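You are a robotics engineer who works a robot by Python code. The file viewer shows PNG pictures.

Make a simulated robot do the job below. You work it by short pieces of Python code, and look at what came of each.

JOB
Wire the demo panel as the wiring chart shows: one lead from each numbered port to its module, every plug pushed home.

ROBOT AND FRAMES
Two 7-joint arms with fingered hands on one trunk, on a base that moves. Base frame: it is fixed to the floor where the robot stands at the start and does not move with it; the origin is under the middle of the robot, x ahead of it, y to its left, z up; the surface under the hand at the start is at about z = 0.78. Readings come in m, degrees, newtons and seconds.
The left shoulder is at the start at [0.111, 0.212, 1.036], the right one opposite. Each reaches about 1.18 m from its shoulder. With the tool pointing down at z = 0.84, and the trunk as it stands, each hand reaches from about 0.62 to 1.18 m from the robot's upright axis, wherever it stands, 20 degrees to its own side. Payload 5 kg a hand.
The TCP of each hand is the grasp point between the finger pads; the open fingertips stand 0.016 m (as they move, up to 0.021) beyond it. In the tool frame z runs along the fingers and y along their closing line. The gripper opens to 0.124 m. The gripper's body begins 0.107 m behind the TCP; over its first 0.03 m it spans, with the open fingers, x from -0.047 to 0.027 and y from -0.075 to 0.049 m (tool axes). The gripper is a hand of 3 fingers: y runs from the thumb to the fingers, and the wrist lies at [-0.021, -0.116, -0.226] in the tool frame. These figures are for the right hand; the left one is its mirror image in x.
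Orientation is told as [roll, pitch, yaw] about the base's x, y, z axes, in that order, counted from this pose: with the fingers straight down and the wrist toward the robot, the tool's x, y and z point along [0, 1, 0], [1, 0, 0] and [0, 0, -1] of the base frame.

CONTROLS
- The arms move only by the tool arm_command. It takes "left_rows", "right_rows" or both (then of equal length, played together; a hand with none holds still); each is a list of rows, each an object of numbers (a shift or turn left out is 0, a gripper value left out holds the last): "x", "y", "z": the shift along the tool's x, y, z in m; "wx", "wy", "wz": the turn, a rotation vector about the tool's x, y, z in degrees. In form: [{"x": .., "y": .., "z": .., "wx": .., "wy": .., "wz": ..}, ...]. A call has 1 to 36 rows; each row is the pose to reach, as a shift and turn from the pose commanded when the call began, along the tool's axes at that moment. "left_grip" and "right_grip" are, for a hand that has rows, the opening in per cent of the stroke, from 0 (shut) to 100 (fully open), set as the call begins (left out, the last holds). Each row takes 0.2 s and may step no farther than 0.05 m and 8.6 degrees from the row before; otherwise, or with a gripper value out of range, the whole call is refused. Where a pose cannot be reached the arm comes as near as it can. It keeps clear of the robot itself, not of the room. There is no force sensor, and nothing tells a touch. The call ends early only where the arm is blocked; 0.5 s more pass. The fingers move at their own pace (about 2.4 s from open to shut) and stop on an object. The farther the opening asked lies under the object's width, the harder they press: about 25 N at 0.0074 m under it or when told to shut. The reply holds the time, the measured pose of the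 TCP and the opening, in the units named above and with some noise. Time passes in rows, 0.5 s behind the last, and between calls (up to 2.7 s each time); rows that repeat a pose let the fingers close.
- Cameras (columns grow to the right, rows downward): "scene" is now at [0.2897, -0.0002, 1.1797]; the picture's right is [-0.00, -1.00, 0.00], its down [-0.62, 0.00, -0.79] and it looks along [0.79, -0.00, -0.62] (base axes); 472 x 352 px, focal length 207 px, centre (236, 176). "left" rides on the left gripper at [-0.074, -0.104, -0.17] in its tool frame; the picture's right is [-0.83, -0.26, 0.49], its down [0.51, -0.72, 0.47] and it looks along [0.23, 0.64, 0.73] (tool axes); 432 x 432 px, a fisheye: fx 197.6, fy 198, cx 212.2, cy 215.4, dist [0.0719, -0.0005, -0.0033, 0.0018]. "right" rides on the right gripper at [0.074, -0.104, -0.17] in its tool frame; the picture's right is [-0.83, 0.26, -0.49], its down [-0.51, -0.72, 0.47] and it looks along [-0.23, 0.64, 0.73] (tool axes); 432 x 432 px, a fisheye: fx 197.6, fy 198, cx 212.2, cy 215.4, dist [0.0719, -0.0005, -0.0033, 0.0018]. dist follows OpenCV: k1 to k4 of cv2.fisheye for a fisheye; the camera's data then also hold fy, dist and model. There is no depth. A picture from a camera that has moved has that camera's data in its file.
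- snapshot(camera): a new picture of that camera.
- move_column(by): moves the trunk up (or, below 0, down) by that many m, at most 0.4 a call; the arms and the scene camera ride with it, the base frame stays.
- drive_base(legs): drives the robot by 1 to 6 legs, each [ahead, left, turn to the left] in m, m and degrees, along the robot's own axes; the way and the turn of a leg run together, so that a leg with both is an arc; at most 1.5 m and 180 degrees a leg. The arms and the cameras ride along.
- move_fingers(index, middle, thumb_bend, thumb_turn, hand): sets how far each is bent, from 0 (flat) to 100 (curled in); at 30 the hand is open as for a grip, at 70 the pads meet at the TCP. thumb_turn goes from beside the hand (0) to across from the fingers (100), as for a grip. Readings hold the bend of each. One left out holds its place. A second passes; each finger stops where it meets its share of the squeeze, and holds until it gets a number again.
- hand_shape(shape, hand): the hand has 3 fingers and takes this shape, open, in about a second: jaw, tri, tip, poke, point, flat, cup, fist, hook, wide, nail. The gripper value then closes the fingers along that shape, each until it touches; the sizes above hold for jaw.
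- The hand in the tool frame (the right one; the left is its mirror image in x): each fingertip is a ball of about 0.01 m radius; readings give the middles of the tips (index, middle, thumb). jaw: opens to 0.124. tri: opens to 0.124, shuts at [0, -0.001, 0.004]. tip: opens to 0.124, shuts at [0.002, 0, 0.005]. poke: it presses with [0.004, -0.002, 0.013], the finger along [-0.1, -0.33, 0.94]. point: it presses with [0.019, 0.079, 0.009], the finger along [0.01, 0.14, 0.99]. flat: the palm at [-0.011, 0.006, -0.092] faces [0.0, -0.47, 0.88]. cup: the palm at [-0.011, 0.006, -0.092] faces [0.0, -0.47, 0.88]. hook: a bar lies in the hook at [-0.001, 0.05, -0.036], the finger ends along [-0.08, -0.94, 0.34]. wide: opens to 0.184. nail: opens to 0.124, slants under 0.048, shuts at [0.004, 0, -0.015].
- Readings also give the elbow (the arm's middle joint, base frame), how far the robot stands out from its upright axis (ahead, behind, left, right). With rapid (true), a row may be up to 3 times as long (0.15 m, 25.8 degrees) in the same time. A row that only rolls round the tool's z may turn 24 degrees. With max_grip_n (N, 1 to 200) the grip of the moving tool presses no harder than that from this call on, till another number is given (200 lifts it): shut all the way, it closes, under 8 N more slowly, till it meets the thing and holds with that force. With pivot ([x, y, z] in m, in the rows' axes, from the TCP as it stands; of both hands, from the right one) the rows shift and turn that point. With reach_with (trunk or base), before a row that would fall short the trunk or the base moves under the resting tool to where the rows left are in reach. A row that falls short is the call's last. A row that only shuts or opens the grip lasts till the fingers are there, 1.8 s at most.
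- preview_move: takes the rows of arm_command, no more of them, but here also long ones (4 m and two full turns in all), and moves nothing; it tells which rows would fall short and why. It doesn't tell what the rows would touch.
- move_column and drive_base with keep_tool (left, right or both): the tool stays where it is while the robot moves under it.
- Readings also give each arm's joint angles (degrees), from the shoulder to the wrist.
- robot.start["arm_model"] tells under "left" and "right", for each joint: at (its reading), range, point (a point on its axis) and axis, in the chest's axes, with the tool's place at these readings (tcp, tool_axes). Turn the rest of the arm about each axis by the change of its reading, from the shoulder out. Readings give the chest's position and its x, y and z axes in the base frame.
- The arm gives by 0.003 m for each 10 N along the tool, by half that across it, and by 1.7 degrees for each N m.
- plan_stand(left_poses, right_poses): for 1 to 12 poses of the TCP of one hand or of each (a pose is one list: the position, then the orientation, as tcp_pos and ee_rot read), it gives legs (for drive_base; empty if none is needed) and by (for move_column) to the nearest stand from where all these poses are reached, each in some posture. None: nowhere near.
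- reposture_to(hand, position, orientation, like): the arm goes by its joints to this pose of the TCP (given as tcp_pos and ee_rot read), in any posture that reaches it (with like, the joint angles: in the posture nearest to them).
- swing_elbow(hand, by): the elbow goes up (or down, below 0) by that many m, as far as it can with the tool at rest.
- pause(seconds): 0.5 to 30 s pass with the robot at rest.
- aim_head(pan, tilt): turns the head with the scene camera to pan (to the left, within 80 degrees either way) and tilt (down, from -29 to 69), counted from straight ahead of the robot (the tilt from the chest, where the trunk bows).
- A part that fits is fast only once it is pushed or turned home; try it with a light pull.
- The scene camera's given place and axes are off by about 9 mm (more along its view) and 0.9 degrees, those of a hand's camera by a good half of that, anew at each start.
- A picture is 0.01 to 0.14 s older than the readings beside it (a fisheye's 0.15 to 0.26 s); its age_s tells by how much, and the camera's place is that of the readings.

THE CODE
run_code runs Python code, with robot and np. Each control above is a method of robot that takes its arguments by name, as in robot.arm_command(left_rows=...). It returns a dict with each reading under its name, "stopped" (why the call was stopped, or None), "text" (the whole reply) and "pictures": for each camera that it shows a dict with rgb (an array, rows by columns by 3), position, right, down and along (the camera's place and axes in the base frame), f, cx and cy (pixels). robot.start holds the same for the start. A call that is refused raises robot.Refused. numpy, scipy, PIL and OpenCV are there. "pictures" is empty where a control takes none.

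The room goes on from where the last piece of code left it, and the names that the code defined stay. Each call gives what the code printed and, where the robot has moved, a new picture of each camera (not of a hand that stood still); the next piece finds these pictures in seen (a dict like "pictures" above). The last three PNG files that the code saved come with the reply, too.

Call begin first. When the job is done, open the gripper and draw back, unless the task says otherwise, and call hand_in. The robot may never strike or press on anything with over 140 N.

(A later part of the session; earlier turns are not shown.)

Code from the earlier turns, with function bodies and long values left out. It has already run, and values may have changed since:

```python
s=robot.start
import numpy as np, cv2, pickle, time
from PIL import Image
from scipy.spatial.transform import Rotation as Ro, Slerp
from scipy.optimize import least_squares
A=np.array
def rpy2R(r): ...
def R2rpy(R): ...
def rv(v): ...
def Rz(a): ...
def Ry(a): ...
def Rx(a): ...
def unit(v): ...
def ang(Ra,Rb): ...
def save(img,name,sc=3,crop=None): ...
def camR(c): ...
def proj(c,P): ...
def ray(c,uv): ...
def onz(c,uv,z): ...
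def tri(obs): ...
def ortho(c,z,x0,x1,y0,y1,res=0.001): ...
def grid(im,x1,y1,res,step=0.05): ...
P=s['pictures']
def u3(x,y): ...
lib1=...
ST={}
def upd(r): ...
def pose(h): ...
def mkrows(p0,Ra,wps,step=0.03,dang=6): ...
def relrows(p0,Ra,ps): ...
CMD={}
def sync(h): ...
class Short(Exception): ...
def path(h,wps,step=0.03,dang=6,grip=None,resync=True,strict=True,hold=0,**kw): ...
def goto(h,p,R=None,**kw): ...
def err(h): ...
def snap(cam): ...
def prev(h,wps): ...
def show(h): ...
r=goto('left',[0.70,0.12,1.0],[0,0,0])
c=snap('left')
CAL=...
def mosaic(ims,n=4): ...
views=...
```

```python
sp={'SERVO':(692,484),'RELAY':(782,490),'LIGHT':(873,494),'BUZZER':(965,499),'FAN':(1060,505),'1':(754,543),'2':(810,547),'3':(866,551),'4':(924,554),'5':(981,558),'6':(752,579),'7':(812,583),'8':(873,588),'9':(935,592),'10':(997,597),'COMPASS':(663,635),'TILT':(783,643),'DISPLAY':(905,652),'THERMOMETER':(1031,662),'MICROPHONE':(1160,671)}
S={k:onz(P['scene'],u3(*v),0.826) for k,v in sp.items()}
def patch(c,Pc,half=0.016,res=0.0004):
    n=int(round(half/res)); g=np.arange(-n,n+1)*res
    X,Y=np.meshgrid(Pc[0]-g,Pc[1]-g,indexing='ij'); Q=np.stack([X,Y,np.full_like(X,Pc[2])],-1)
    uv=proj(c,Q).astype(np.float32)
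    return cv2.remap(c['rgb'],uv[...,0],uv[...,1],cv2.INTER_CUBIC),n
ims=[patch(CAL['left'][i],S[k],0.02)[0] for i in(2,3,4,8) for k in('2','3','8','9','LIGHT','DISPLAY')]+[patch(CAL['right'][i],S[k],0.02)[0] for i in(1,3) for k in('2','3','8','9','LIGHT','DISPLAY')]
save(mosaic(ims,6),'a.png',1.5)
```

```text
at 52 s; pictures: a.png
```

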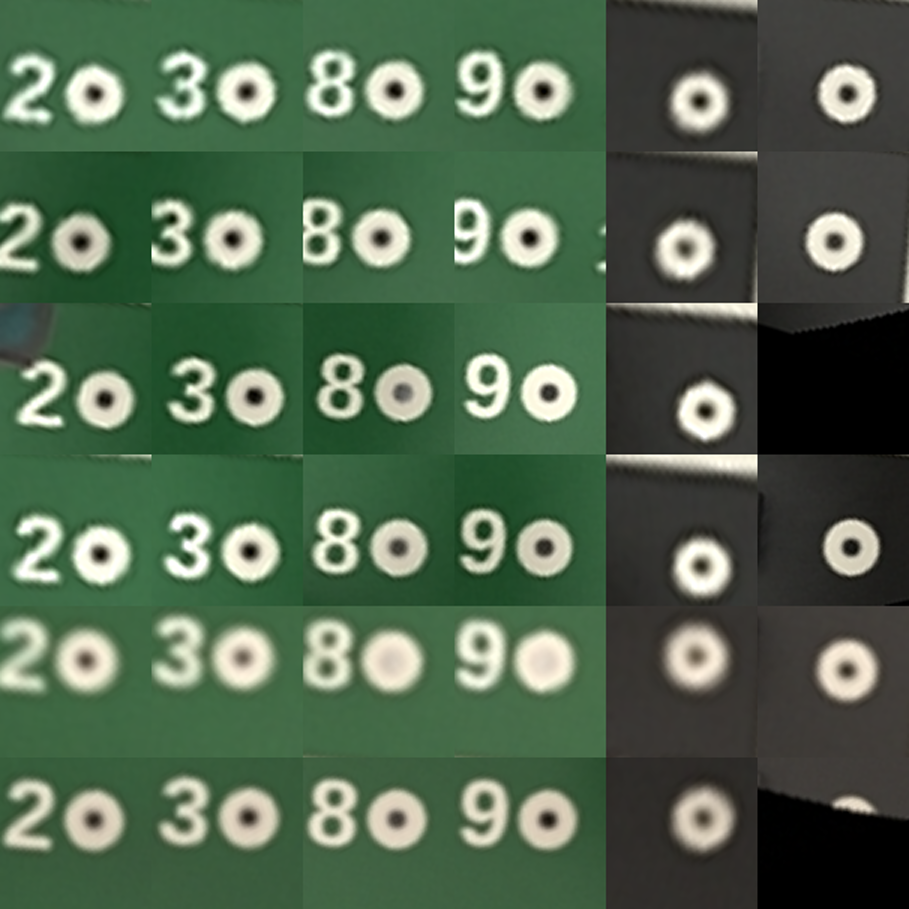

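```python
lib2=r'''
def patch(c,Pc,half=0.016,res=0.0004):
    n=int(round(half/res)); g=np.arange(-n,n+1)*res
    X,Y=np.meshgrid(Pc[0]-g,Pc[1]-g,indexing='ij'); Q=np.stack([X,Y,np.full_like(X,Pc[2])],-1)
    uv=proj(c,Q).astype(np.float32)
    return cv2.remap(c['rgb'],uv[...,0],uv[...,1],cv2.INTER_CUBIC),n
def mosaic(ims,n=4):
    ims=list(ims)
    while len(ims)%n: ims.append(np.zeros_like(ims[0]))
    return np.vstack([np.hstack(ims[i:i+n]) for i in range(0,len(ims),n)])
_g=np.arange(-23,24)*0.4; _r=np.hypot(*np.meshgrid(_g,_g))
RING=cv2.GaussianBlur(((_r<7.5)&(_r>2.4)).astype(np.float32),(0,0),1.8); RMASK=(_r<9.3).astype(np.float32)
def findring(c,Pc,search=0.008):
    uv=proj(c,Pc)
    if not(8<uv[0]<c['rgb'].shape[1]-8 and 8<uv[1]<c['rgb'].shape[0]-8): return None,0
    im,n=patch(c,Pc,0.0092+search); g=im[...,0].astype(np.float32)
    m=cv2.matchTemplate(g,RING,cv2.TM_CCOEFF_NORMED,mask=RMASK); m=np.nan_to_num(m,nan=0,posinf=0,neginf=0)
    i,j=np.unravel_index(m.argmax(),m.shape)
    if i in(0,m.shape[0]-1) or j in(0,m.shape[1]-1): return None,0
    di=0.5*(m[i-1,j]-m[i+1,j])/(m[i-1,j]-2*m[i,j]+m[i+1,j]); dj=0.5*(m[i,j-1]-m[i,j+1])/(m[i,j-1]-2*m[i,j]+m[i,j+1])
    Q=A([Pc[0]-(i+di+23-n)*0.0004,Pc[1]-(j+dj+23-n)*0.0004,Pc[2]])
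    return proj(c,Q),float(m[i,j])
def fixcam(c,x):
    d=dict(c); R=camR(c); U,_,V=np.linalg.svd(R); R=U@V
    d['position']=c['position']+R@x[:3]*0.001; R=R@rv(x[3:6]); d['right'],d['down'],d['along']=R.T
    return d
'''
open('lib2.py','w').write(lib2); exec(lib2)
names=list(S); X={'left':np.zeros(6),'right':np.zeros(6)}
for it,(srch,thr) in enumerate([(0.010,0.85),(0.003,0.85)]):
    obs=[]
    for h in CAL:
        for i,c in enumerate(CAL[h]):
            cc=fixcam(c,X[h])
            for k in names:
                uv,sc=findring(cc,S[k],srch)
                if uv is not None and sc>thr and np.hypot(uv[0]-212,uv[1]-215)<225: obs.append((h,i,names.index(k),uv))
    def res(x):
        XX={'left':x[:6],'right':x[6:12]}; SS=x[12:].reshape(-1,3)/1000
        cs={h:[fixcam(c,XX[h]) for c in CAL[h]] for h in CAL}
        return np.concatenate([proj(cs[h][i],SS[k])-uv for h,i,k,uv in obs])
    o=least_squares(res,np.r_[X['left'],X['right'],A([S[k] for k in names]).ravel()*1000],loss='soft_l1',f_scale=0.3)
    X={'left':o.x[:6],'right':o.x[6:12]}; S={k:o.x[12+3*i:15+3*i]/1000 for i,k in enumerate(names)}
    e=o.fun.reshape(-1,2); print(len(obs),np.sqrt((e**2).mean()),X)
for k in S: print(k,S[k])
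for h in CAL:
    for i in range(len(CAL[h])):
        m=[j for j,ob in enumerate(obs) if ob[0]==h and ob[1]==i]
        if m: print(h,i,len(m),e[m].mean(0),e[m].std(0))
```

```text
255 0.3237741689769721 {'left': array([-2.5443, -6.6057,  5.7034,  0.1692, -0.0125,  0.1539]), 'right': array([-1.5479, -0.4376,  5.2428, -0.5835,  0.031 ,  0.0329])}
270 0.3283613141328285 {'left': array([-2.5195, -6.5292,  5.5858,  0.1611, -0.0281,  0.1458]), 'right': array([-1.6229, -0.2869,  5.3598, -0.5672,  0.0085,  0.0515])}
SERVO [0.8228 0.0094 0.8227]
RELAY [ 0.8138 -0.0807  0.8227]
LIGHT [ 0.8045 -0.171   0.8225]
BUZZER [ 0.7955 -0.2616  0.8219]
FAN [ 0.7857 -0.3523  0.8223]
1 [ 0.7274 -0.047   0.8232]
2 [ 0.7223 -0.0965  0.823 ]
3 [ 0.7175 -0.1461  0.8225]
4 [ 0.7123 -0.1957  0.8224]
5 [ 0.7072 -0.2455  0.8223]
6 [ 0.6799 -0.042   0.8231]
7 [ 0.6747 -0.0916  0.8231]
8 [ 0.6696 -0.1412  0.8228]
9 [ 0.6645 -0.1908  0.8226]
10 [ 0.6593 -0.2406  0.8223]
COMPASS [0.618  0.0305 0.8233]
TILT [ 0.6086 -0.0596  0.823 ]
DISPLAY [ 0.5993 -0.1499  0.8226]
THERMOMETER [ 0.5898 -0.2408  0.8217]
MICROPHONE [ 0.5801 -0.3321  0.8212]
left 0 13 [0.4223 0.075 ] [0.0976 0.0839]
left 1 16 [-0.2503  0.1927] [0.0979 0.0587]
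left 2 18 [-0.0581 -0.2714] [0.1281 0.1537]
left 3 17 [0.0645 0.0004] [0.0827 0.0976]
left 4 13 [-0.0297 -0.0429] [0.1831 0.0678]
left 5 16 [0.1837 0.2049] [0.2093 0.194 ]
left 6 17 [-0.2819 -0.3155] [0.2713 0.0884]
left 7 18 [-0.0913  0.1483] [0.1197 0.1448]
left 8 18 [ 0.0866 -0.0549] [0.0903 0.1315]
left 9 6 [0.2701 0.362 ] [0.0738 0.1959]
left 10 3 [-0.0889 -0.1954] [0.1349 0.04  ]
right 0 20 [0.3035 0.0176] [0.1674 0.1242]
right 1 18 [0.0013 0.1317] [0.1524 0.1468]
right 2 18 [ 0.5786 -0.5114] [0.2455 0.1965]
right 3 14 [-0.1137 -0.0856] [0.1565 0.1201]
right 4 15 [-0.9231  0.219 ] [0.1392 0.1693]
right 5 17 [-0.267  -0.0212] [0.1515 0.0885]
right 6 6 [0.7155 0.5575] [0.2935 0.185 ]
right 7 2 [-0.3265 -0.2433] [0.1032 0.0182]
right 8 5 [-0.2552  0.1423] [0.2628 0.2969]
at 52 s; pictures: none, as the robot has not moved
```

```python
views=[(h,i) for h in CAL for i in range(len(CAL[h]))]
def res2(x):
    XX={'left':x[:6],'right':x[6:12]}; SS=np.c_[x[12:52].reshape(-1,2),np.full(20,x[52])]/1000; D=x[53:].reshape(-1,6)
    cs={v:fixcam(fixcam(CAL[v[0]][v[1]],XX[v[0]]),D[j]) for j,v in enumerate(views)}
    return np.r_[np.concatenate([proj(cs[(h,i)],SS[k])-uv for h,i,k,uv in obs])/0.1,(D/A([.7,.7,.7,.15,.15,.15])).ravel()]
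o=least_squares(res2,np.r_[X['left'],X['right'],A([S[k][:2] for k in names]).ravel()*1000,822.6,np.zeros(6*len(views))],loss='soft_l1',f_scale=2)
X={'left':o.x[:6],'right':o.x[6:12]}; S={k:np.r_[o.x[12+2*i:14+2*i],o.x[52]]/1000 for i,k in enumerate(names)}; D=o.x[53:].reshape(-1,6)
print(np.sqrt((o.fun[:2*len(obs)]**2).mean())*0.1,X,o.x[52]); print(D.std(0))
u=unit(S['5']+S['10']-S['1']-S['6']); v=np.cross([0,0,1],u); print(np.degrees(np.arctan2(v[1],v[0])))
for k in S: print(k,S[k],np.round(A([(S[k]-S['3'])@u,(S[k]-S['3'])@v])*1000,1))
CC={vw:fixcam(fixcam(CAL[vw[0]][vw[1]],X[vw[0]]),D[j]) for j,vw in enumerate(views)}
ims=[patch(CC[vw],A([0.84,0.16,0.7875]),0.05,0.00033)[0] for vw in [('left',1),('left',6),('left',10),('right',2)]]+[patch(CC[vw],A([0.95,-0.1,0.7875]),0.05,0.00033)[0] for vw in [('left',9),('left',10),('right',6),('right',7)]]
save(mosaic(ims,4),'a.png',1)
```

```text
0.043824352909257 {'left': array([-3.478 , -6.2977,  5.2107,  0.1643,  0.16  ,  0.004 ]), 'right': array([ 0.6088, -0.1929,  5.5236, -0.6198, -0.4007,  0.123 ])} 823.2571824039287
[0.5138 0.3849 0.4243 0.0563 0.0676 0.0456]
-5.898250186603122
SERVO [0.8222 0.0094 0.8233] [-165.8   88.9]
RELAY [ 0.813  -0.0809  0.8233] [-75.   88.9]
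LIGHT [ 0.8037 -0.1712  0.8233] [15.8 89. ]
BUZZER [ 0.7944 -0.2616  0.8233] [106.6  89. ]
FAN [ 0.7851 -0.3522  0.8233] [197.7  89.1]
1 [ 0.7271 -0.047   0.8233] [-99.9   0. ]
2 [ 0.722  -0.0967  0.8233] [-50.   0.]
3 [ 0.7168 -0.1464  0.8233] [0. 0.]
4 [ 0.7117 -0.196   0.8233] [49.8  0. ]
5 [ 0.7066 -0.2457  0.8233] [99.9  0. ]
6 [ 0.6794 -0.0421  0.8233] [-99.8 -47.9]
7 [ 0.6743 -0.0918  0.8233] [-49.9 -47.9]
8 [ 0.6692 -0.1415  0.8233] [  0.1 -47.9]
9 [ 0.6641 -0.1911  0.8233] [ 49.9 -47.9]
10 [ 0.6589 -0.2409  0.8233] [100.  -47.9]
COMPASS [0.6176 0.0305 0.8233] [-165.8 -116.9]
TILT [ 0.6082 -0.0599  0.8233] [ -74.9 -117. ]
DISPLAY [ 0.5988 -0.1504  0.8233] [  16.1 -117. ]
THERMOMETER [ 0.5894 -0.2409  0.8233] [ 107.1 -117. ]
MICROPHONE [ 0.58   -0.3316  0.8233] [ 198.3 -117.1]
at 52 s; pictures: a.png
```

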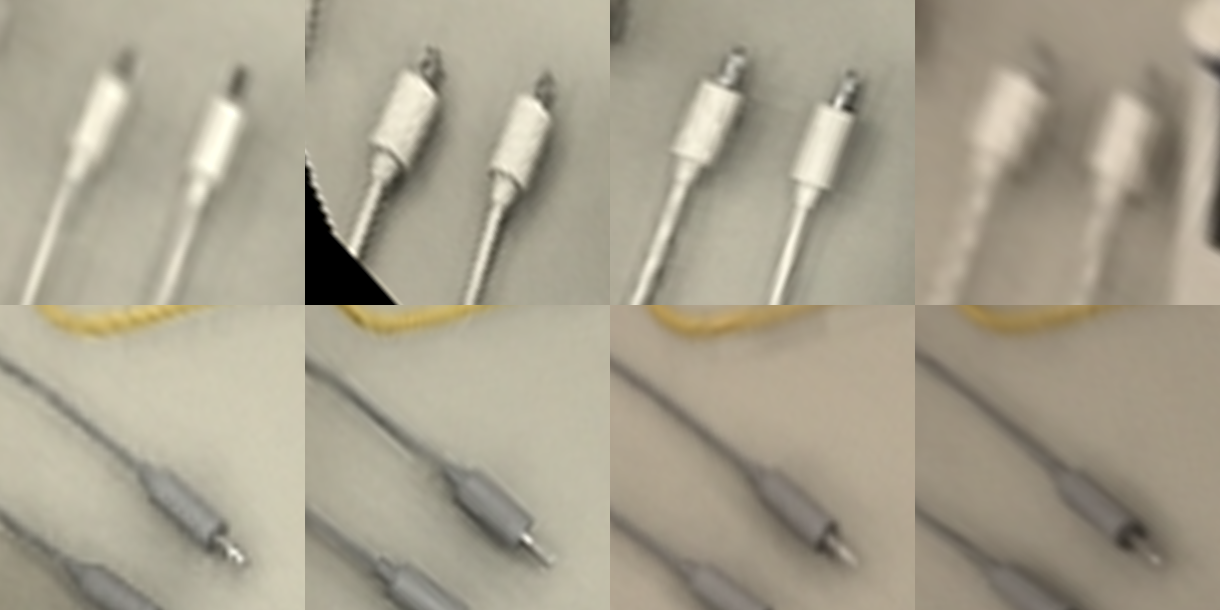

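```python
def grip(h,g,n=1,**kw):
    return upd(robot.arm_command(**{h+'_rows':[{}]*n,h+'_grip':float(g)},**kw))
ims=[]
for shp in ['jaw','tip','nail']:
    upd(robot.hand_shape(shape=shp,hand='left'))
    for g in [40,22,10,0]:
        grip('left',g); print(shp,g,ST['left_width'],ST['left_bend'],ST['left_fingertips'])
        if g in(40,10): ims.append(snap('left')['rgb'][130:330,110:310])
save(mosaic(ims,2),'a.png',2)
```

```text
jaw 40 0.049 [55.0, 55.0, 54.0, 100.0] [[-0.0083, 0.0327, 0.0034], [0.015, 0.0333, 0.005], [0.0004, -0.0349, 0.0026]]
jaw 22 0.0272 [62.0, 61.0, 62.0, 100.0] [[-0.0082, 0.0222, 0.0039], [0.0145, 0.0232, 0.0047], [-0.0012, -0.024, 0.0045]]
jaw 10 0.0129 [71.0, 69.0, 65.0, 100.0] [[-0.0081, 0.0111, 0.0033], [0.0153, 0.0135, 0.0032], [-0.0009, -0.0087, 0.0002]]
jaw 0 0.0 [70.0, 72.0, 70.0, 100.0] [[-0.0076, 0.0074, 0.0052], [0.0165, 0.0026, 0.0031], [0.0004, -0.0036, 0.0024]]
tip 40 0.0443 [56.0, 93.0, 55.0, 100.0] [[-0.001, 0.03, 0.0046], [0.0129, -0.0045, -0.0576], [-0.0002, -0.0329, 0.0027]]
tip 22 0.0262 [61.0, 93.0, 61.0, 100.0] [[-0.0022, 0.0219, 0.0049], [0.0131, -0.0034, -0.0571], [-0.0004, -0.024, 0.0034]]
tip 10 0.0118 [65.0, 93.0, 66.0, 100.0] [[-0.0036, 0.0167, 0.0046], [0.0131, -0.0034, -0.0571], [0.0004, -0.0177, 0.003]]
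tip 0 0.0003 [69.0, 94.0, 70.0, 100.0] [[-0.0032, 0.0047, 0.0055], [0.0126, -0.0043, -0.0588], [0.0001, -0.0094, 0.0027]]
nail 40 0.0499 [62.0, 93.0, 44.0, 100.0] [[-0.0032, 0.0352, -0.0133], [0.0131, -0.005, -0.0569], [-0.0018, -0.0352, -0.0146]]
nail 22 0.0289 [71.0, 93.0, 50.0, 100.0] [[-0.0036, 0.0248, -0.0137], [0.0133, -0.0043, -0.0568], [-0.0027, -0.025, -0.0172]]
nail 10 0.013 [73.0, 93.0, 50.0, 100.0] [[-0.0052, 0.0167, -0.0134], [0.0129, -0.0056, -0.0565], [-0.0034, -0.0188, -0.0168]]
nail 0 0.0 [75.0, 93.0, 55.0, 100.0] [[-0.0063, 0.0061, -0.0145], [0.0129, -0.0056, -0.0565], [-0.0026, -0.0102, -0.016]]
at 72 s; pictures: scene, left, a.png
```

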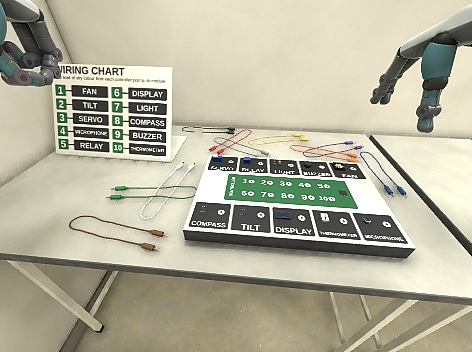

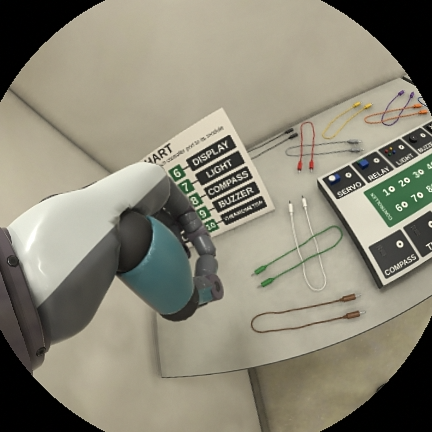

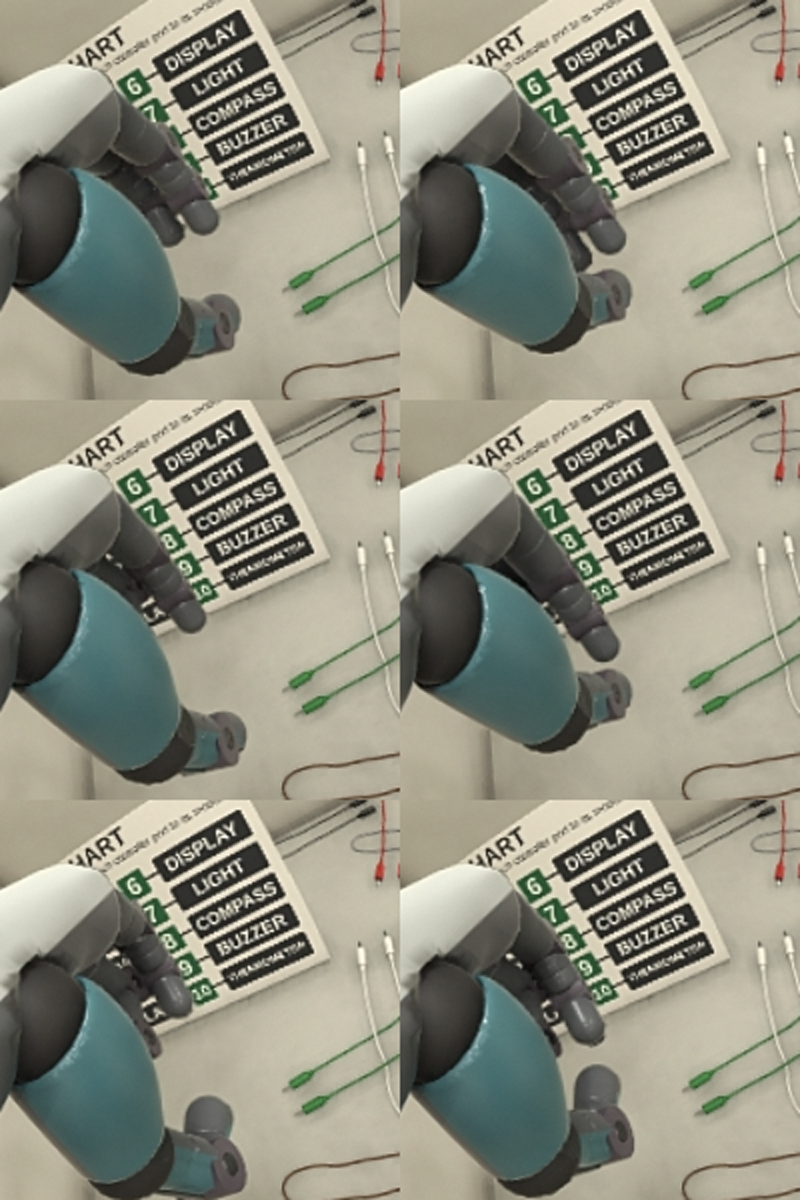

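```python
lib3=r'''
AM=robot.start['arm_model']
def fk(h,q,full=False):
    m=AM[h]; R=np.eye(3); t=np.zeros(3); pts=[]; axs=[]
    for i in range(7):
        a=unit(m['axis'][i]); p=A(m['point'][i]); pts.append(R@p+t); axs.append(R@a)
        Ri=Ro.from_rotvec(a*np.radians(q[i]-m['at'][i])).as_matrix()
        t=R@(p-Ri@p)+t; R=R@Ri
    C=A(ST['chest axes']).T; c0=A(ST['chest position'])
    p=C@(R@A(m['tcp'])+t)+c0; Rt=C@R@A(m['tool_axes']).T
    if full: return p,Rt,A(pts)@C.T+c0,A(axs)@C.T
    return p,Rt
def ik(h,p,R,q0,iters=60):
    q=A(q0,float).copy(); rg=A(AM[h]['range'],float)
    for it in range(iters):
        pp,RR,pts,axs=fk(h,q,True)
        e=np.r_[p-pp,0.3*Ro.from_matrix(R@RR.T).as_rotvec()]
        if np.linalg.norm(e)<2e-4: break
        J=np.r_[np.cross(axs,pp-pts).T,0.3*axs.T]; W=np.ones(7)
        for k in range(3):
            Jw=J*W; dq=W*(Jw.T@np.linalg.solve(Jw@Jw.T+1e-4*np.eye(6),e))
            bad=((q<=rg[:,0]+1e-6)&(dq<0))|((q>=rg[:,1]-1e-6)&(dq>0))
            if not bad.any(): break
            W[bad]=0
        dq=np.degrees(dq); dq*=min(1,20/(abs(dq).max()+1e-9)); q=np.clip(q+dq,rg[:,0],rg[:,1])
    return q,np.linalg.norm(e)
SG={'left':-1,'right':1}   # camera side along tool x
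def cam(c):  # apply the mount calibration
    return fixcam(c,X[c['name']]) if c['name'] in X else c
def pickR(a,el,side):
    # pin direction azimuth a, finger elevation el, side=+1: pin toward tool +x
    d=A([np.cos(np.radians(a)),np.sin(np.radians(a)),0]); e=np.radians(el); dn=A([0,0,-1.])
    z=np.cos(e)*d+np.sin(e)*dn; x=side*(np.sin(e)*d-np.cos(e)*dn)
    return np.stack([x,np.cross(z,x),z],1)
def insR(a,al,side):
    # fingers point toward azimuth a, al degrees off vertical; pin toward tool side*x
    d=A([np.cos(np.radians(a)),np.sin(np.radians(a)),0]); e=np.radians(al); dn=A([0,0,-1.])
    z=np.sin(e)*d+np.cos(e)*dn; x=side*(np.sin(e)*dn-np.cos(e)*d)
    return np.stack([x,np.cross(z,x),z],1)
'''
open('lib3.py','w').write(lib3); exec(lib3)
for h in('left','right'):
    p,R=fk(h,ST[h+'_joint angles']); print(p,pose(h)[0],ang(R,pose(h)[1]))
# hand masks (static part), panel texture
def handmask(h):
    m=np.zeros((432,432),np.uint8); cv2.circle(m,(212,215),228,1,-1)
    poly=A([(0,205),(70,180),(135,155),(170,160),(218,205),(205,240),(215,280),(250,315),(250,352),(190,330),(120,285),(80,335),(55,355),(150,432),(0,432)])
    if h=='right': poly=np.c_[424-poly[:,0],poly[:,1]]; poly=A([(432,200),(345,165),(285,145),(255,150),(212,205),(220,240),(212,280),(178,315),(178,345),(260,315),(310,270),(345,325),(380,350),(290,432),(432,432)])
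    cv2.fillPoly(m,[poly.astype(np.int32)],0); return m
def blend(cams,z,x0,x1,y0,y1,res,pw=8):
    acc=0;ws=0
    xs=np.arange(x1,x0,-res); ys=np.arange(y1,y0,-res); XX,YY=np.meshgrid(xs,ys,indexing='ij'); Q=np.stack([XX,YY,np.full_like(XX,z)],-1)
    for c in cams:
        uv=proj(c,Q).astype(np.float32); im=cv2.remap(c['rgb'],uv[...,0],uv[...,1],cv2.INTER_CUBIC).astype(float)
        m=cv2.remap(cv2.GaussianBlur(cv2.erode(handmask(c['name']),np.ones((7,7)),borderValue=0).astype(np.float32),(0,0),2),uv[...,0],uv[...,1],cv2.INTER_LINEAR)
        d=np.linalg.norm(Q-c['position'],axis=-1); q=(0.25/d)*np.sqrt((c['position'][2]-z)/d)*(1 if c['name']=='left' else 0.75)
        w=(m**4*q**pw)[...,None]; acc=acc+w*im; ws=ws+w
    return np.clip(acc/(ws+1e-30),0,255).astype(np.uint8)
TEX=blend([c for k,c in CC.items() if k[0]=='left'],0.8233,0.53,0.88,-0.40,0.12,0.0005)
im=blend(CC.values(),0.788,0.48,1.2,-0.55,0.45,0.001,14)
Image.fromarray(grid(im,1.2,0.45,0.001)).save('a.png'); save(TEX,'b.png',0.8)
```

```text
[0.6613 0.3202 1.0799] [0.6616 0.3192 1.0815] 0.10838741056373444
[ 0.6999 -0.331   1.0318] [ 0.6996 -0.3319  1.0309] 0.17941886740929217
at 72 s; pictures: a.png, b.png
```

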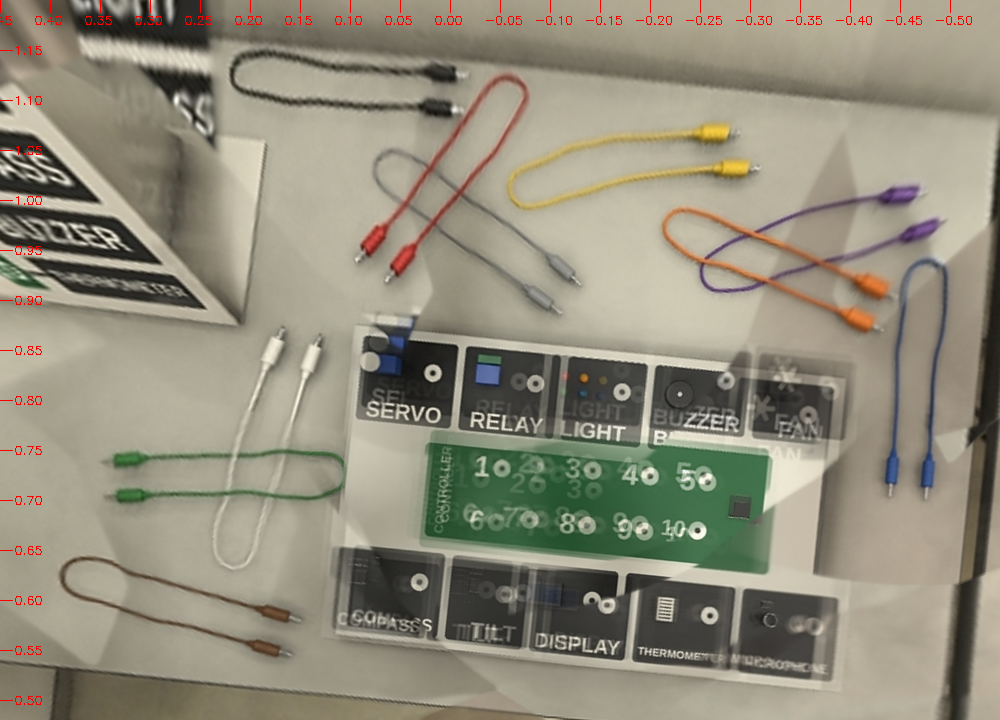

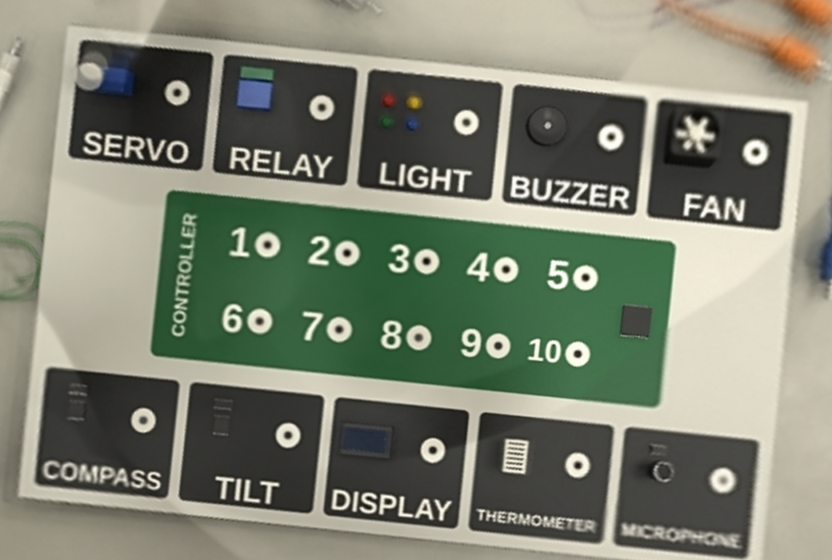

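```python
lib4=r'''
ZT=0.782; ZP=0.8233
UU=unit(S['5']+S['10']-S['1']-S['6']); VV=np.cross([0,0,1],UU)
def uv_(P): d=A(P)-S['3']; return d@UU,d@VV
# spheres in the tool frame of the right hand (x,y,z,r)
HS=A([[0,0.017,0.003,0.011],[0,-0.017,0.003,0.011],[0.002,0.025,-0.025,0.014],[0,-0.025,-0.025,0.016],[0.005,0.035,-0.055,0.016],[-0.016,0.02,-0.05,0.018],[0,-0.04,-0.055,0.02],[-0.005,0.03,-0.09,0.03],[0,-0.045,-0.09,0.025],[-0.01,-0.015,-0.125,0.045],[-0.015,-0.06,-0.165,0.045],[-0.021,-0.116,-0.226,0.05],[0.078,-0.112,-0.18,0.028],[0.035,-0.11,-0.19,0.025]])
def spheres(h,p,R,q=None):
    s=HS.copy(); s[:,0]*=SG[h]; out=np.c_[s[:,:3]@R.T+p,s[:,3]]
    if q is not None:
        pts=fk(h,q,True)[2]; w=out[11,:3]
        out=np.r_[out,[np.r_[w+(pts[3]-w)*t,0.055] for t in(0.2,0.4,0.6,0.8,1)]]
    return out
def boxd(P,lo,hi):
    d=np.maximum(A(lo)-P,P-A(hi)); return np.linalg.norm(np.maximum(d,0),axis=-1)+np.minimum(d.max(-1),0)
def envclear(sp,ptop=0.0):
    P=sp[:,:3]; u,v=uv_(P); Q=np.c_[u,v,P[:,2]]
    d={'table':P[:,2]-ZT,'wall':0.40-v,'panel':boxd(Q,[-0.24,-0.17,0],[0.225,0.125,ZP+ptop]),'chart':boxd(P,[0.875,0.195,0],[1.07,0.6,1.04])}
    return {k:x-sp[:,3] for k,x in d.items()}
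def sphclear(a,b): return (np.linalg.norm(a[:,None,:3]-b[None,:,:3],axis=-1)-a[:,None,3]-b[None,:,3]).min()
MOUNT={}
for h in('left','right'):
    c=CAL[h][0]; cc=fixcam(c,X[h]); p,R=A(c['st'][h+'_tcp_pos']),rpy2R(c['st'][h+'_ee_rot']); MOUNT[h]=(R.T@(cc['position']-p),R.T@camR(cc))
def vcam(h,p,R):
    c={k:v for k,v in CAL[h][0].items() if k not in('rgb','st')}; c['position']=p+R@MOUNT[h][0]; c['right'],c['down'],c['along']=(R@MOUNT[h][1]).T; return c
def other(h): return 'left' if h=='right' else 'right'
def jmargin(h,q): rg=A(AM[h]['range'],float); return np.minimum(q-rg[:,0],rg[:,1]-q).min()
def findview(h,T,dirs,dist=(0.13,0.22),avoid=None,n=3000,ptop=0.06,seed=0,q0=None,clr=0.03,k=12):
    # dirs: wanted unit direction from target to camera
    rng=np.random.default_rng(seed); cand=[]; p0,Ra=pose(h); q0=ST[h+'_joint angles'] if q0 is None else q0
    if avoid is None: avoid=spheres(other(h),*pose(other(h)),ST[other(h)+'_joint angles'])
    dirs=unit(dirs)
    for i in range(n):
        d=unit(dirs+rng.normal(0,0.12,3)); r=rng.uniform(*dist); cp=T+d*r
        a=np.radians(rng.uniform(12,42)); b=np.radians(rng.uniform(-70,60)); qc=A([-SG[h]*np.sin(a)*np.cos(b),np.sin(a)*np.sin(b),np.cos(a)])
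        qt=MOUNT[h][1]@qc; w=np.cross(qt,-d); R=rv(-d*rng.uniform(-180,180))@Ro.from_rotvec(unit(w)*np.arctan2(np.linalg.norm(w),qt@-d)).as_matrix()
        p=cp-R@MOUNT[h][0]; sp=spheres(h,p,R)
        if min(x.min() for x in envclear(sp,ptop).values())<0.02 or sphclear(sp,avoid)<clr: continue
        cand.append((np.degrees(np.arccos(d@dirs))/10+r/0.03+ang(R,Ra)/60,p,R))
    cand.sort(key=lambda t:t[0]); out=[]
    for sc,p,R in cand[:60]:
        q,e=ik(h,p,R,q0,30)
        if e>1e-3 or jmargin(h,q)<3: continue
        sp=spheres(h,p,R,q)
        if min(x.min() for x in envclear(sp,ptop).values())<0.02 or sphclear(sp,avoid)<clr: continue
        out.append((sc,p,R,q))
        if len(out)>=k: break
    return out
def rect(c,T,half=0.04,n=400,up=(0,0,1)):
    # pinhole view centred on T; half = half width at the target (m)
    d=A(T)-c['position']; L=np.linalg.norm(d); z=d/L; x=unit(np.cross(z,up)); y=np.cross(z,x)
    v={'position':c['position'],'right':x,'down':y,'along':z,'f':n/2*L/half,'cx':(n-1)/2,'cy':(n-1)/2}
    g=np.stack(np.meshgrid(np.arange(n),np.arange(n)),-1).astype(float)
    uv=proj(c,c['position']+ray(v,g)).astype(np.float32); v['rgb']=cv2.remap(c['rgb'],uv[...,0],uv[...,1],cv2.INTER_CUBIC); return v
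def png(im,name='a.png'): Image.fromarray(im).save(name)
def tips(h): p,R=pose(h); return A(ST[h+'_fingertips'])@R.T+p
'''
open('lib4.py','w').write(lib4); exec(lib4)
pickle.dump(dict(S=S,X=X,TEX=TEX,CC=CC),open('model.pkl','wb'))
upd(robot.hand_shape(shape='tip',hand='right')); grip('right',12)
goto('right',[0.74,-0.15,0.99],[0,0,0])
T=pose('right')[0]+A([0,0,0.02])
o=findview('left',T,[0,1,0.15])
for sc,p,R,q in o[:5]: print(round(sc,2),p,R2rpy(R),q.round(0),prev('left',[(p,R)])['text'][:120])
```

```text
6.12 [ 0.8934 -0.1401  0.9902] [  5.9827 -46.9388 -64.6251] [127.  33. -84.  92.  90. -11.  -6.] every row is in reach
left fingertips at the last pose, as now bent (base frame): [[0.883, -0.138, 1.001], [0.874, -0.08
6.15 [ 0.8659 -0.1426  0.9434] [-31.4847 -38.0445 -37.555 ] [114.  32. -72.  92.  93. -21.  10.] every row is in reach
left fingertips at the last pose, as now bent (base frame): [[0.862, -0.138, 0.957], [0.866, -0.08
6.36 [ 0.8671 -0.1383  0.9249] [-13.3332 -31.2432 -58.5213] [114.  27. -66.  86.  99. -39. -13.] every row is in reach
left fingertips at the last pose, as now bent (base frame): [[0.862, -0.137, 0.939], [0.872, -0.09
6.37 [ 0.8592 -0.1824  1.0517] [ -7.5816 -66.71   -67.6673] [ 139.   28. -106.   87.   63.   30.   40.] every row is in reach
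left fingertips at the last pose, as now bent (base frame): [[0.85, -0.174, 1.061], [0.855, -0.114
6.51 [ 0.8458 -0.1428  0.9263] [-34.1871 -32.7232 -34.942 ] [113.  32. -71.  95.  85. -25.  22.] every row is in reach
left fingertips at the last pose, as now bent (base frame): [[0.844, -0.138, 0.94], [0.849, -0.083
at 78 s; pictures: scene, right
```

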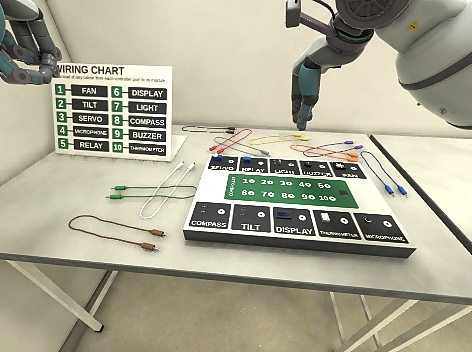

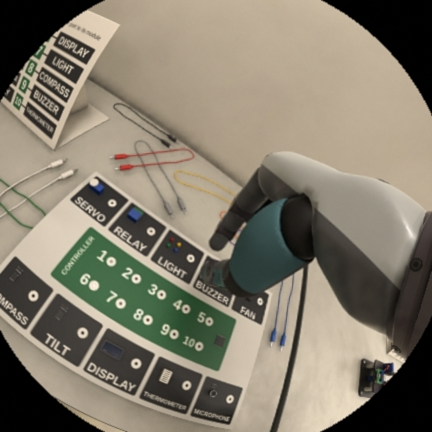

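```python
lib5=r'''
def sim(h,wps,ptop=0.0,p0=None,q0=None,avoid=None,skip=0):
    p,R=pose(h) if p0 is None else p0; q=A(ST[h+'_joint angles'] if q0 is None else q0); 
    if avoid is None: avoid=spheres(other(h),*pose(other(h)),ST[other(h)+'_joint angles'])
    out={'ik':0,'arm':9,'jm':999}
    for p,R in mkrows(p,R,[w[:2] for w in wps],0.03,10):
        q,e=ik(h,p,R,q,20); sp=spheres(h,p,R,q)[skip:]; out['ik']=max(out['ik'],e); out['arm']=min(out['arm'],sphclear(sp,avoid)); out['jm']=min(out['jm'],jmargin(h,q))
        for k,x in envclear(sp,ptop).items(): out[k]=min(out.get(k,9),x.min())
    out={k:round(float(v),3) for k,v in out.items()}; out['q']=q.round(0); return out
def safe(h,wps,ptop=0.0,clr=0.008,skip=0,**kw):
    wps=[(A(w[0],float),rpy2R(w[1]) if np.shape(w[1])==(3,) else w[1],*w[2:]) for w in wps]
    o=sim(h,wps,ptop,skip=skip)
    if min(o[k] for k in('arm','table','wall','panel','chart'))<clr: raise Short('clearance %s'%o)
    t=prev(h,[w[:2] for w in wps])['text']
    if 'every row is in reach' not in t: raise Short(t[:400]+str(o))
    return path(h,wps,**kw)
'''
open('lib5.py','w').write(lib5); exec(lib5)
safe('right',[([0.74,-0.35,1.0],[0,0,0])])
sc,p,R,q=o[0]
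safe('left',[([0.75,0.05,1.03],R),(p,R)])
safe('right',[([0.74,-0.15,0.99],[0,0,0])])
ims=[]
for shp,g in [('tip',10),('nail',10)]:
    upd(robot.hand_shape(shape=shp,hand='right')); grip('right',g); robot.pause(seconds=0.5)
    for yaw in (0,-50):
        safe('right',[([0.74,-0.15,0.99],[0,0,yaw])]); robot.pause(seconds=0.5)
        c=cam(snap('left')); v=rect(c,T+A([0,0,0.015]),0.06,480)
        for t in list(tips('right'))+[pose('right')[0]]: cv2.circle(v['rgb'],tuple(proj(v,t).round().astype(int)),2,(255,0,0),-1)
        ims.append(v['rgb']); print(ST['right_fingertips'])
png(mosaic(ims,2))
```

```text
[[0.002, 0.0159, 0.005], [-0.0132, -0.0039, -0.0569], [-0.0005, -0.018, 0.0045]]
[[0.002, 0.0159, 0.005], [-0.0132, -0.0039, -0.0569], [-0.0005, -0.018, 0.0045]]
[[0.0048, 0.016, -0.0152], [-0.0128, -0.0044, -0.0567], [0.0033, -0.0176, -0.0161]]
[[0.0048, 0.016, -0.0152], [-0.0128, -0.0044, -0.0567], [0.0033, -0.0176, -0.0161]]
at 104 s; pictures: scene, right, left, a.png
```

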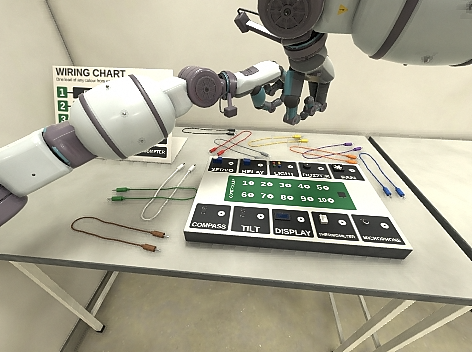

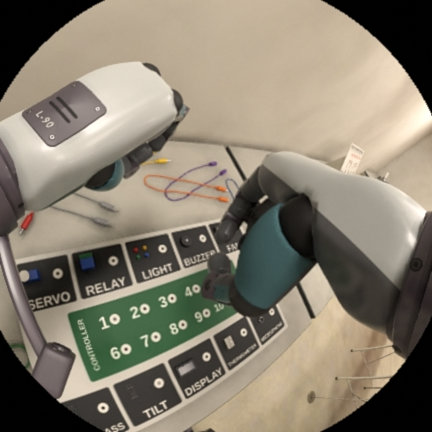

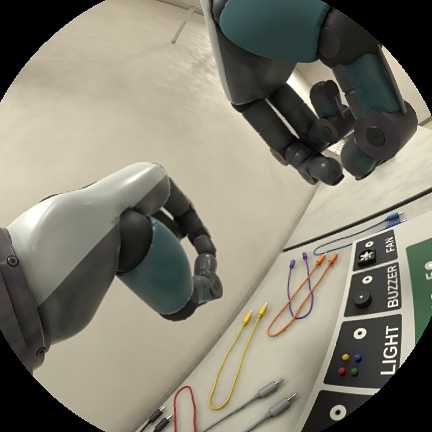

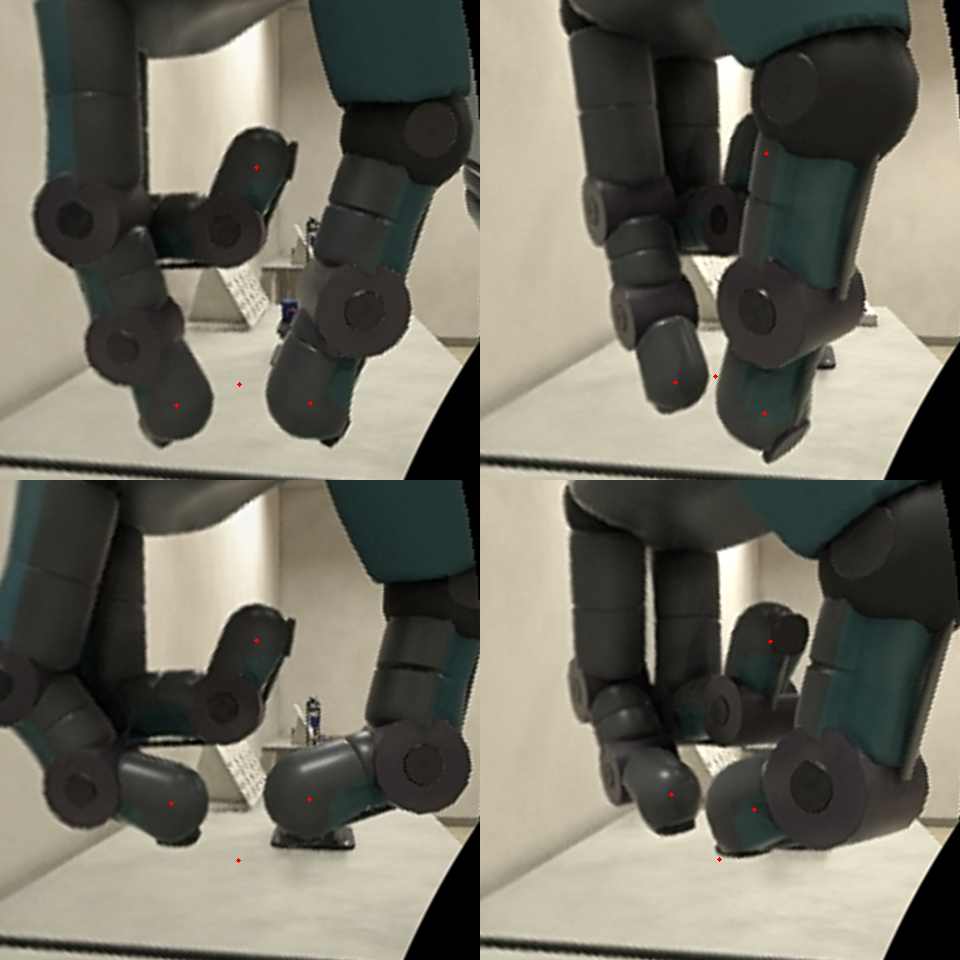

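```python
upd(robot.hand_shape(shape='tip',hand='right')); grip('right',20)
safe('right',[([0.74,-0.38,1.02],[0,0,0])])
upd(robot.hand_shape(shape='tip',hand='left')); grip('left',18)
Rp=pickR(-100,45,-1); print(R2rpy(Rp))
safe('left',[([0.72,0.1,1.0],pose('left')[1]),([0.62,0.17,0.92],Rp)]); show('left')
for tp in ([0.551,0.187,0.795],[0.588,0.178,0.795]):
    print(sim('left',[(A(tp),Rp)]),prev('left',[(A(tp),Rp)])['text'][:200])
for k in ['COMPASS','8','1','SERVO']:
  for a in(-60,-30,0,30,60):
    for side in(-1,1):
        o=sim('left',[(S[k]+A([0,0,0.1]),insR(a,45,side)),(S[k]+A([0,0,0.018]),insR(a,45,side))],avoid=A([[9,9,9,0.]])); print(k,a,side,o['ik'],o['jm'],o['panel'],o['q'])
```

```text
[-45.   0. -10.]
left [0.6189, 0.1698, 0.9207] [-45.2, 0.3, -9.8] w 0.022 q [112.0, 79.8, -69.6, 130.4, 94.6, -39.7, 54.6] elb [0.2242, 0.6759, 1.0255] chest [0.092, 0.0001, 1.0569]
{'ik': 0.0, 'arm': 0.525, 'jm': 7.665, 'table': -0.0, 'wall': 0.479, 'panel': 0.058, 'chart': 0.198, 'q': array([101.,  87., -79., 136.,  84., -24.,  51.])} every row is in reach
left fingertips at the last pose, as now bent (base frame): [[0.571, 0.179, 0.792], [0.556, 0.237, 0.825], [0.529, 0.189, 0.792]]
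{'ik': 0.0, 'arm': 0.523, 'jm': 11.77, 'table': -0.0, 'wall': 0.471, 'panel': 0.054, 'chart': 0.191, 'q': array([102.,  83., -78., 132.,  84., -27.,  52.])} every row is in reach
left fingertips at the last pose, as now bent (base frame): [[0.608, 0.17, 0.792], [0.593, 0.228, 0.825], [0.566, 0.18, 0.792]]
COMPASS -60 -1 0.0 14.344 0.005 [  98.   51.  -56.  118.  118.  -68. -108.]
COMPASS -60 1 0.018 0.0 0.005 [109.  51. -80. 144.  26. -84. 136.]
COMPASS -30 -1 0.0 12.243 0.005 [107.  59. -70. 132.  91. -43. -68.]
COMPASS -30 1 0.029 0.0 0.005 [ 124.   35.  -96.  143.   32. -115.  172.]
COMPASS 0 -1 0.0 2.308 0.005 [116.  55. -81. 142.  44. -53.  -8.]
COMPASS 0 1 0.134 0.0 0.005 [ 119.   38.  -88.  135.   38. -115.  172.]
COMPASS 30 -1 0.0 0.914 0.005 [125.  41. -92. 143.  30. -86.  29.]
COMPASS 30 1 0.21 0.0 0.005 [ 170.  -15. -147.   89.  131.  -91.  172.]
COMPASS 60 -1 0.0 3.251 0.005 [ 134.   26. -100.  135.   40. -110.   58.]
COMPASS 60 1 0.262 0.0 0.005 [ 170.  -14. -147.   83.  139. -103.  172.]
8 -60 -1 0.0 14.305 0.005 [ 105.   30.  -64.  106.  108.  -64. -100.]
8 -60 1 0.0 5.639 0.005 [112.  26. -83. 129.  23. -94. 141.]
8 -30 -1 0.0 13.796 0.005 [118.  36. -82. 119.  76. -41. -50.]
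8 -30 1 0.017 0.0 0.005 [ 125.   13.  -94.  122.   35. -115.  172.]
8 0 -1 0.0 12.366 0.005 [124.  30. -90. 126.  38. -58.   5.]
8 0 1 0.138 0.0 0.005 [ 127.   10.  -93.  107.   48. -115.  172.]
8 30 -1 0.0 11.161 0.005 [133.  17. -98. 123.  34. -85.  37.]
8 30 1 0.179 0.0 0.005 [ 170.  -23. -145.   77.  135.  -90.  172.]
8 60 -1 0.0 8.399 0.005 [ 138.    4. -102.  112.   47. -105.   60.]
8 60 1 0.247 0.0 0.005 [ 170.  -23. -147.   71.  146. -102.  172.]
1 -60 -1 0.0 15.057 0.005 [ 103.   35.  -59.   99.  114.  -72. -111.]
1 -60 1 0.0 9.313 0.005 [110.  39. -79. 128.  25. -82. 133.]
1 -30 -1 0.0 14.642 0.005 [111.  44. -73. 114.  91. -45. -71.]
1 -30 1 0.0 0.249 0.005 [ 120.   25.  -90.  124.   29. -112.  163.]
1 0 -1 0.0 14.191 0.005 [120.  41. -85. 124.  46. -50. -10.]
1 0 1 0.097 0.0 0.005 [ 125.   20.  -91.  111.   42. -115.  172.]
1 30 -1 0.0 13.713 0.005 [128.  30. -94. 124.  32. -78.  26.]
1 30 1 0.162 0.0 0.005 [ 170.  -21. -147.   79.  130.  -90.  172.]
1 60 -1 0.0 12.836 0.005 [ 135.   17. -100.  115.   40. -100.   51.]
1 60 1 0.225 0.0 0.005 [ 135.  -23. -147.   20.  117. -115.  172.]
SERVO -60 -1 0.0 16.029 0.005 [ 105.   32.  -56.   82.  117.  -81. -122.]
SERVO -60 1 0.0 13.791 0.005 [110.  43. -76. 117.  30. -70. 124.]
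SERVO -30 -1 0.0 15.747 0.005 [108.  42. -66. 100. 102. -52. -89.]
SERVO -30 1 0.0 9.438 0.005 [ 113.   31.  -81.  115.   23. -102.  149.]
SERVO 0 -1 0.0 15.471 0.005 [119.  44. -82. 112.  59. -43. -28.]
SERVO 0 1 0.037 0.0 0.005 [ 125.   21.  -92.  103.   39. -115.  172.]
SERVO 30 -1 0.0 15.099 0.005 [125.  36. -90. 114.  35. -66.  15.]
SERVO 30 1 0.127 0.0 0.005 [ 156.  -15. -147.   62.  115.  -98.  172.]
SERVO 60 -1 0.0 14.811 0.005 [132.  24. -98. 107.  36. -91.  40.]
SERVO 60 1 0.155 0.0 0.005 [ 126.  -23. -147.    6.  104. -115.  172.]
at 119 s; pictures: scene, right, left
```

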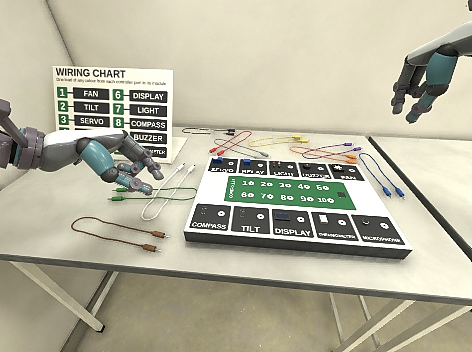

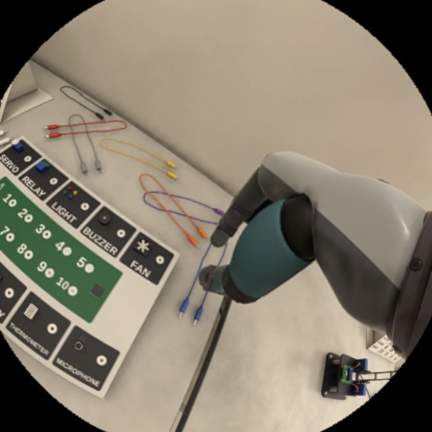

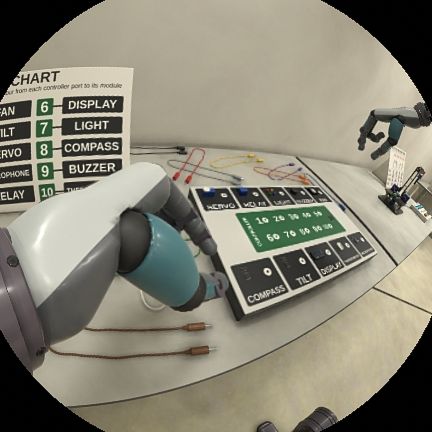

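```python
BV=[cam(snap('left'))]
for p,R in [([0.57,0.24,0.83],pickR(-100,45,-1)),([0.68,0.2,0.83],rpy2R([-15,-25,-10])),([0.64,0.25,0.82],pickR(-70,35,-1))]:
    safe('left',[(p,R)]); robot.pause(seconds=0.5); BV.append(cam(snap('left'))); show('left')
VS=[rect(c,[0.567,0.18,0.788],0.04,500,up=(1,0,0)) for c in BV]
png(mosaic([v['rgb'] for v in VS],2))
```

```text
left [0.5712, 0.2402, 0.8279] [-44.9, -0.5, -9.9] w 0.022 q [101.2, 91.4, -74.1, 131.7, 104.8, -27.6, 32.3] elb [0.1324, 0.6911, 1.0437] chest [0.0918, 0.0001, 1.057]
left [0.6807, 0.1983, 0.83] [-15.1, -24.7, -10.2] w 0.022 q [100.3, 76.5, -71.1, 135.8, 30.1, -42.0, 73.8] elb [0.2442, 0.6699, 0.9868] chest [0.092, 0.0006, 1.0605]
left [0.6373, 0.2524, 0.8196] [-55.1, -0.1, 19.8] w 0.022 q [87.9, 89.5, -67.8, 135.4, 28.7, -23.8, 121.9] elb [0.1432, 0.6901, 1.0363] chest [0.092, 0.0001, 1.0605]
at 126 s; pictures: scene, left, a.png
```

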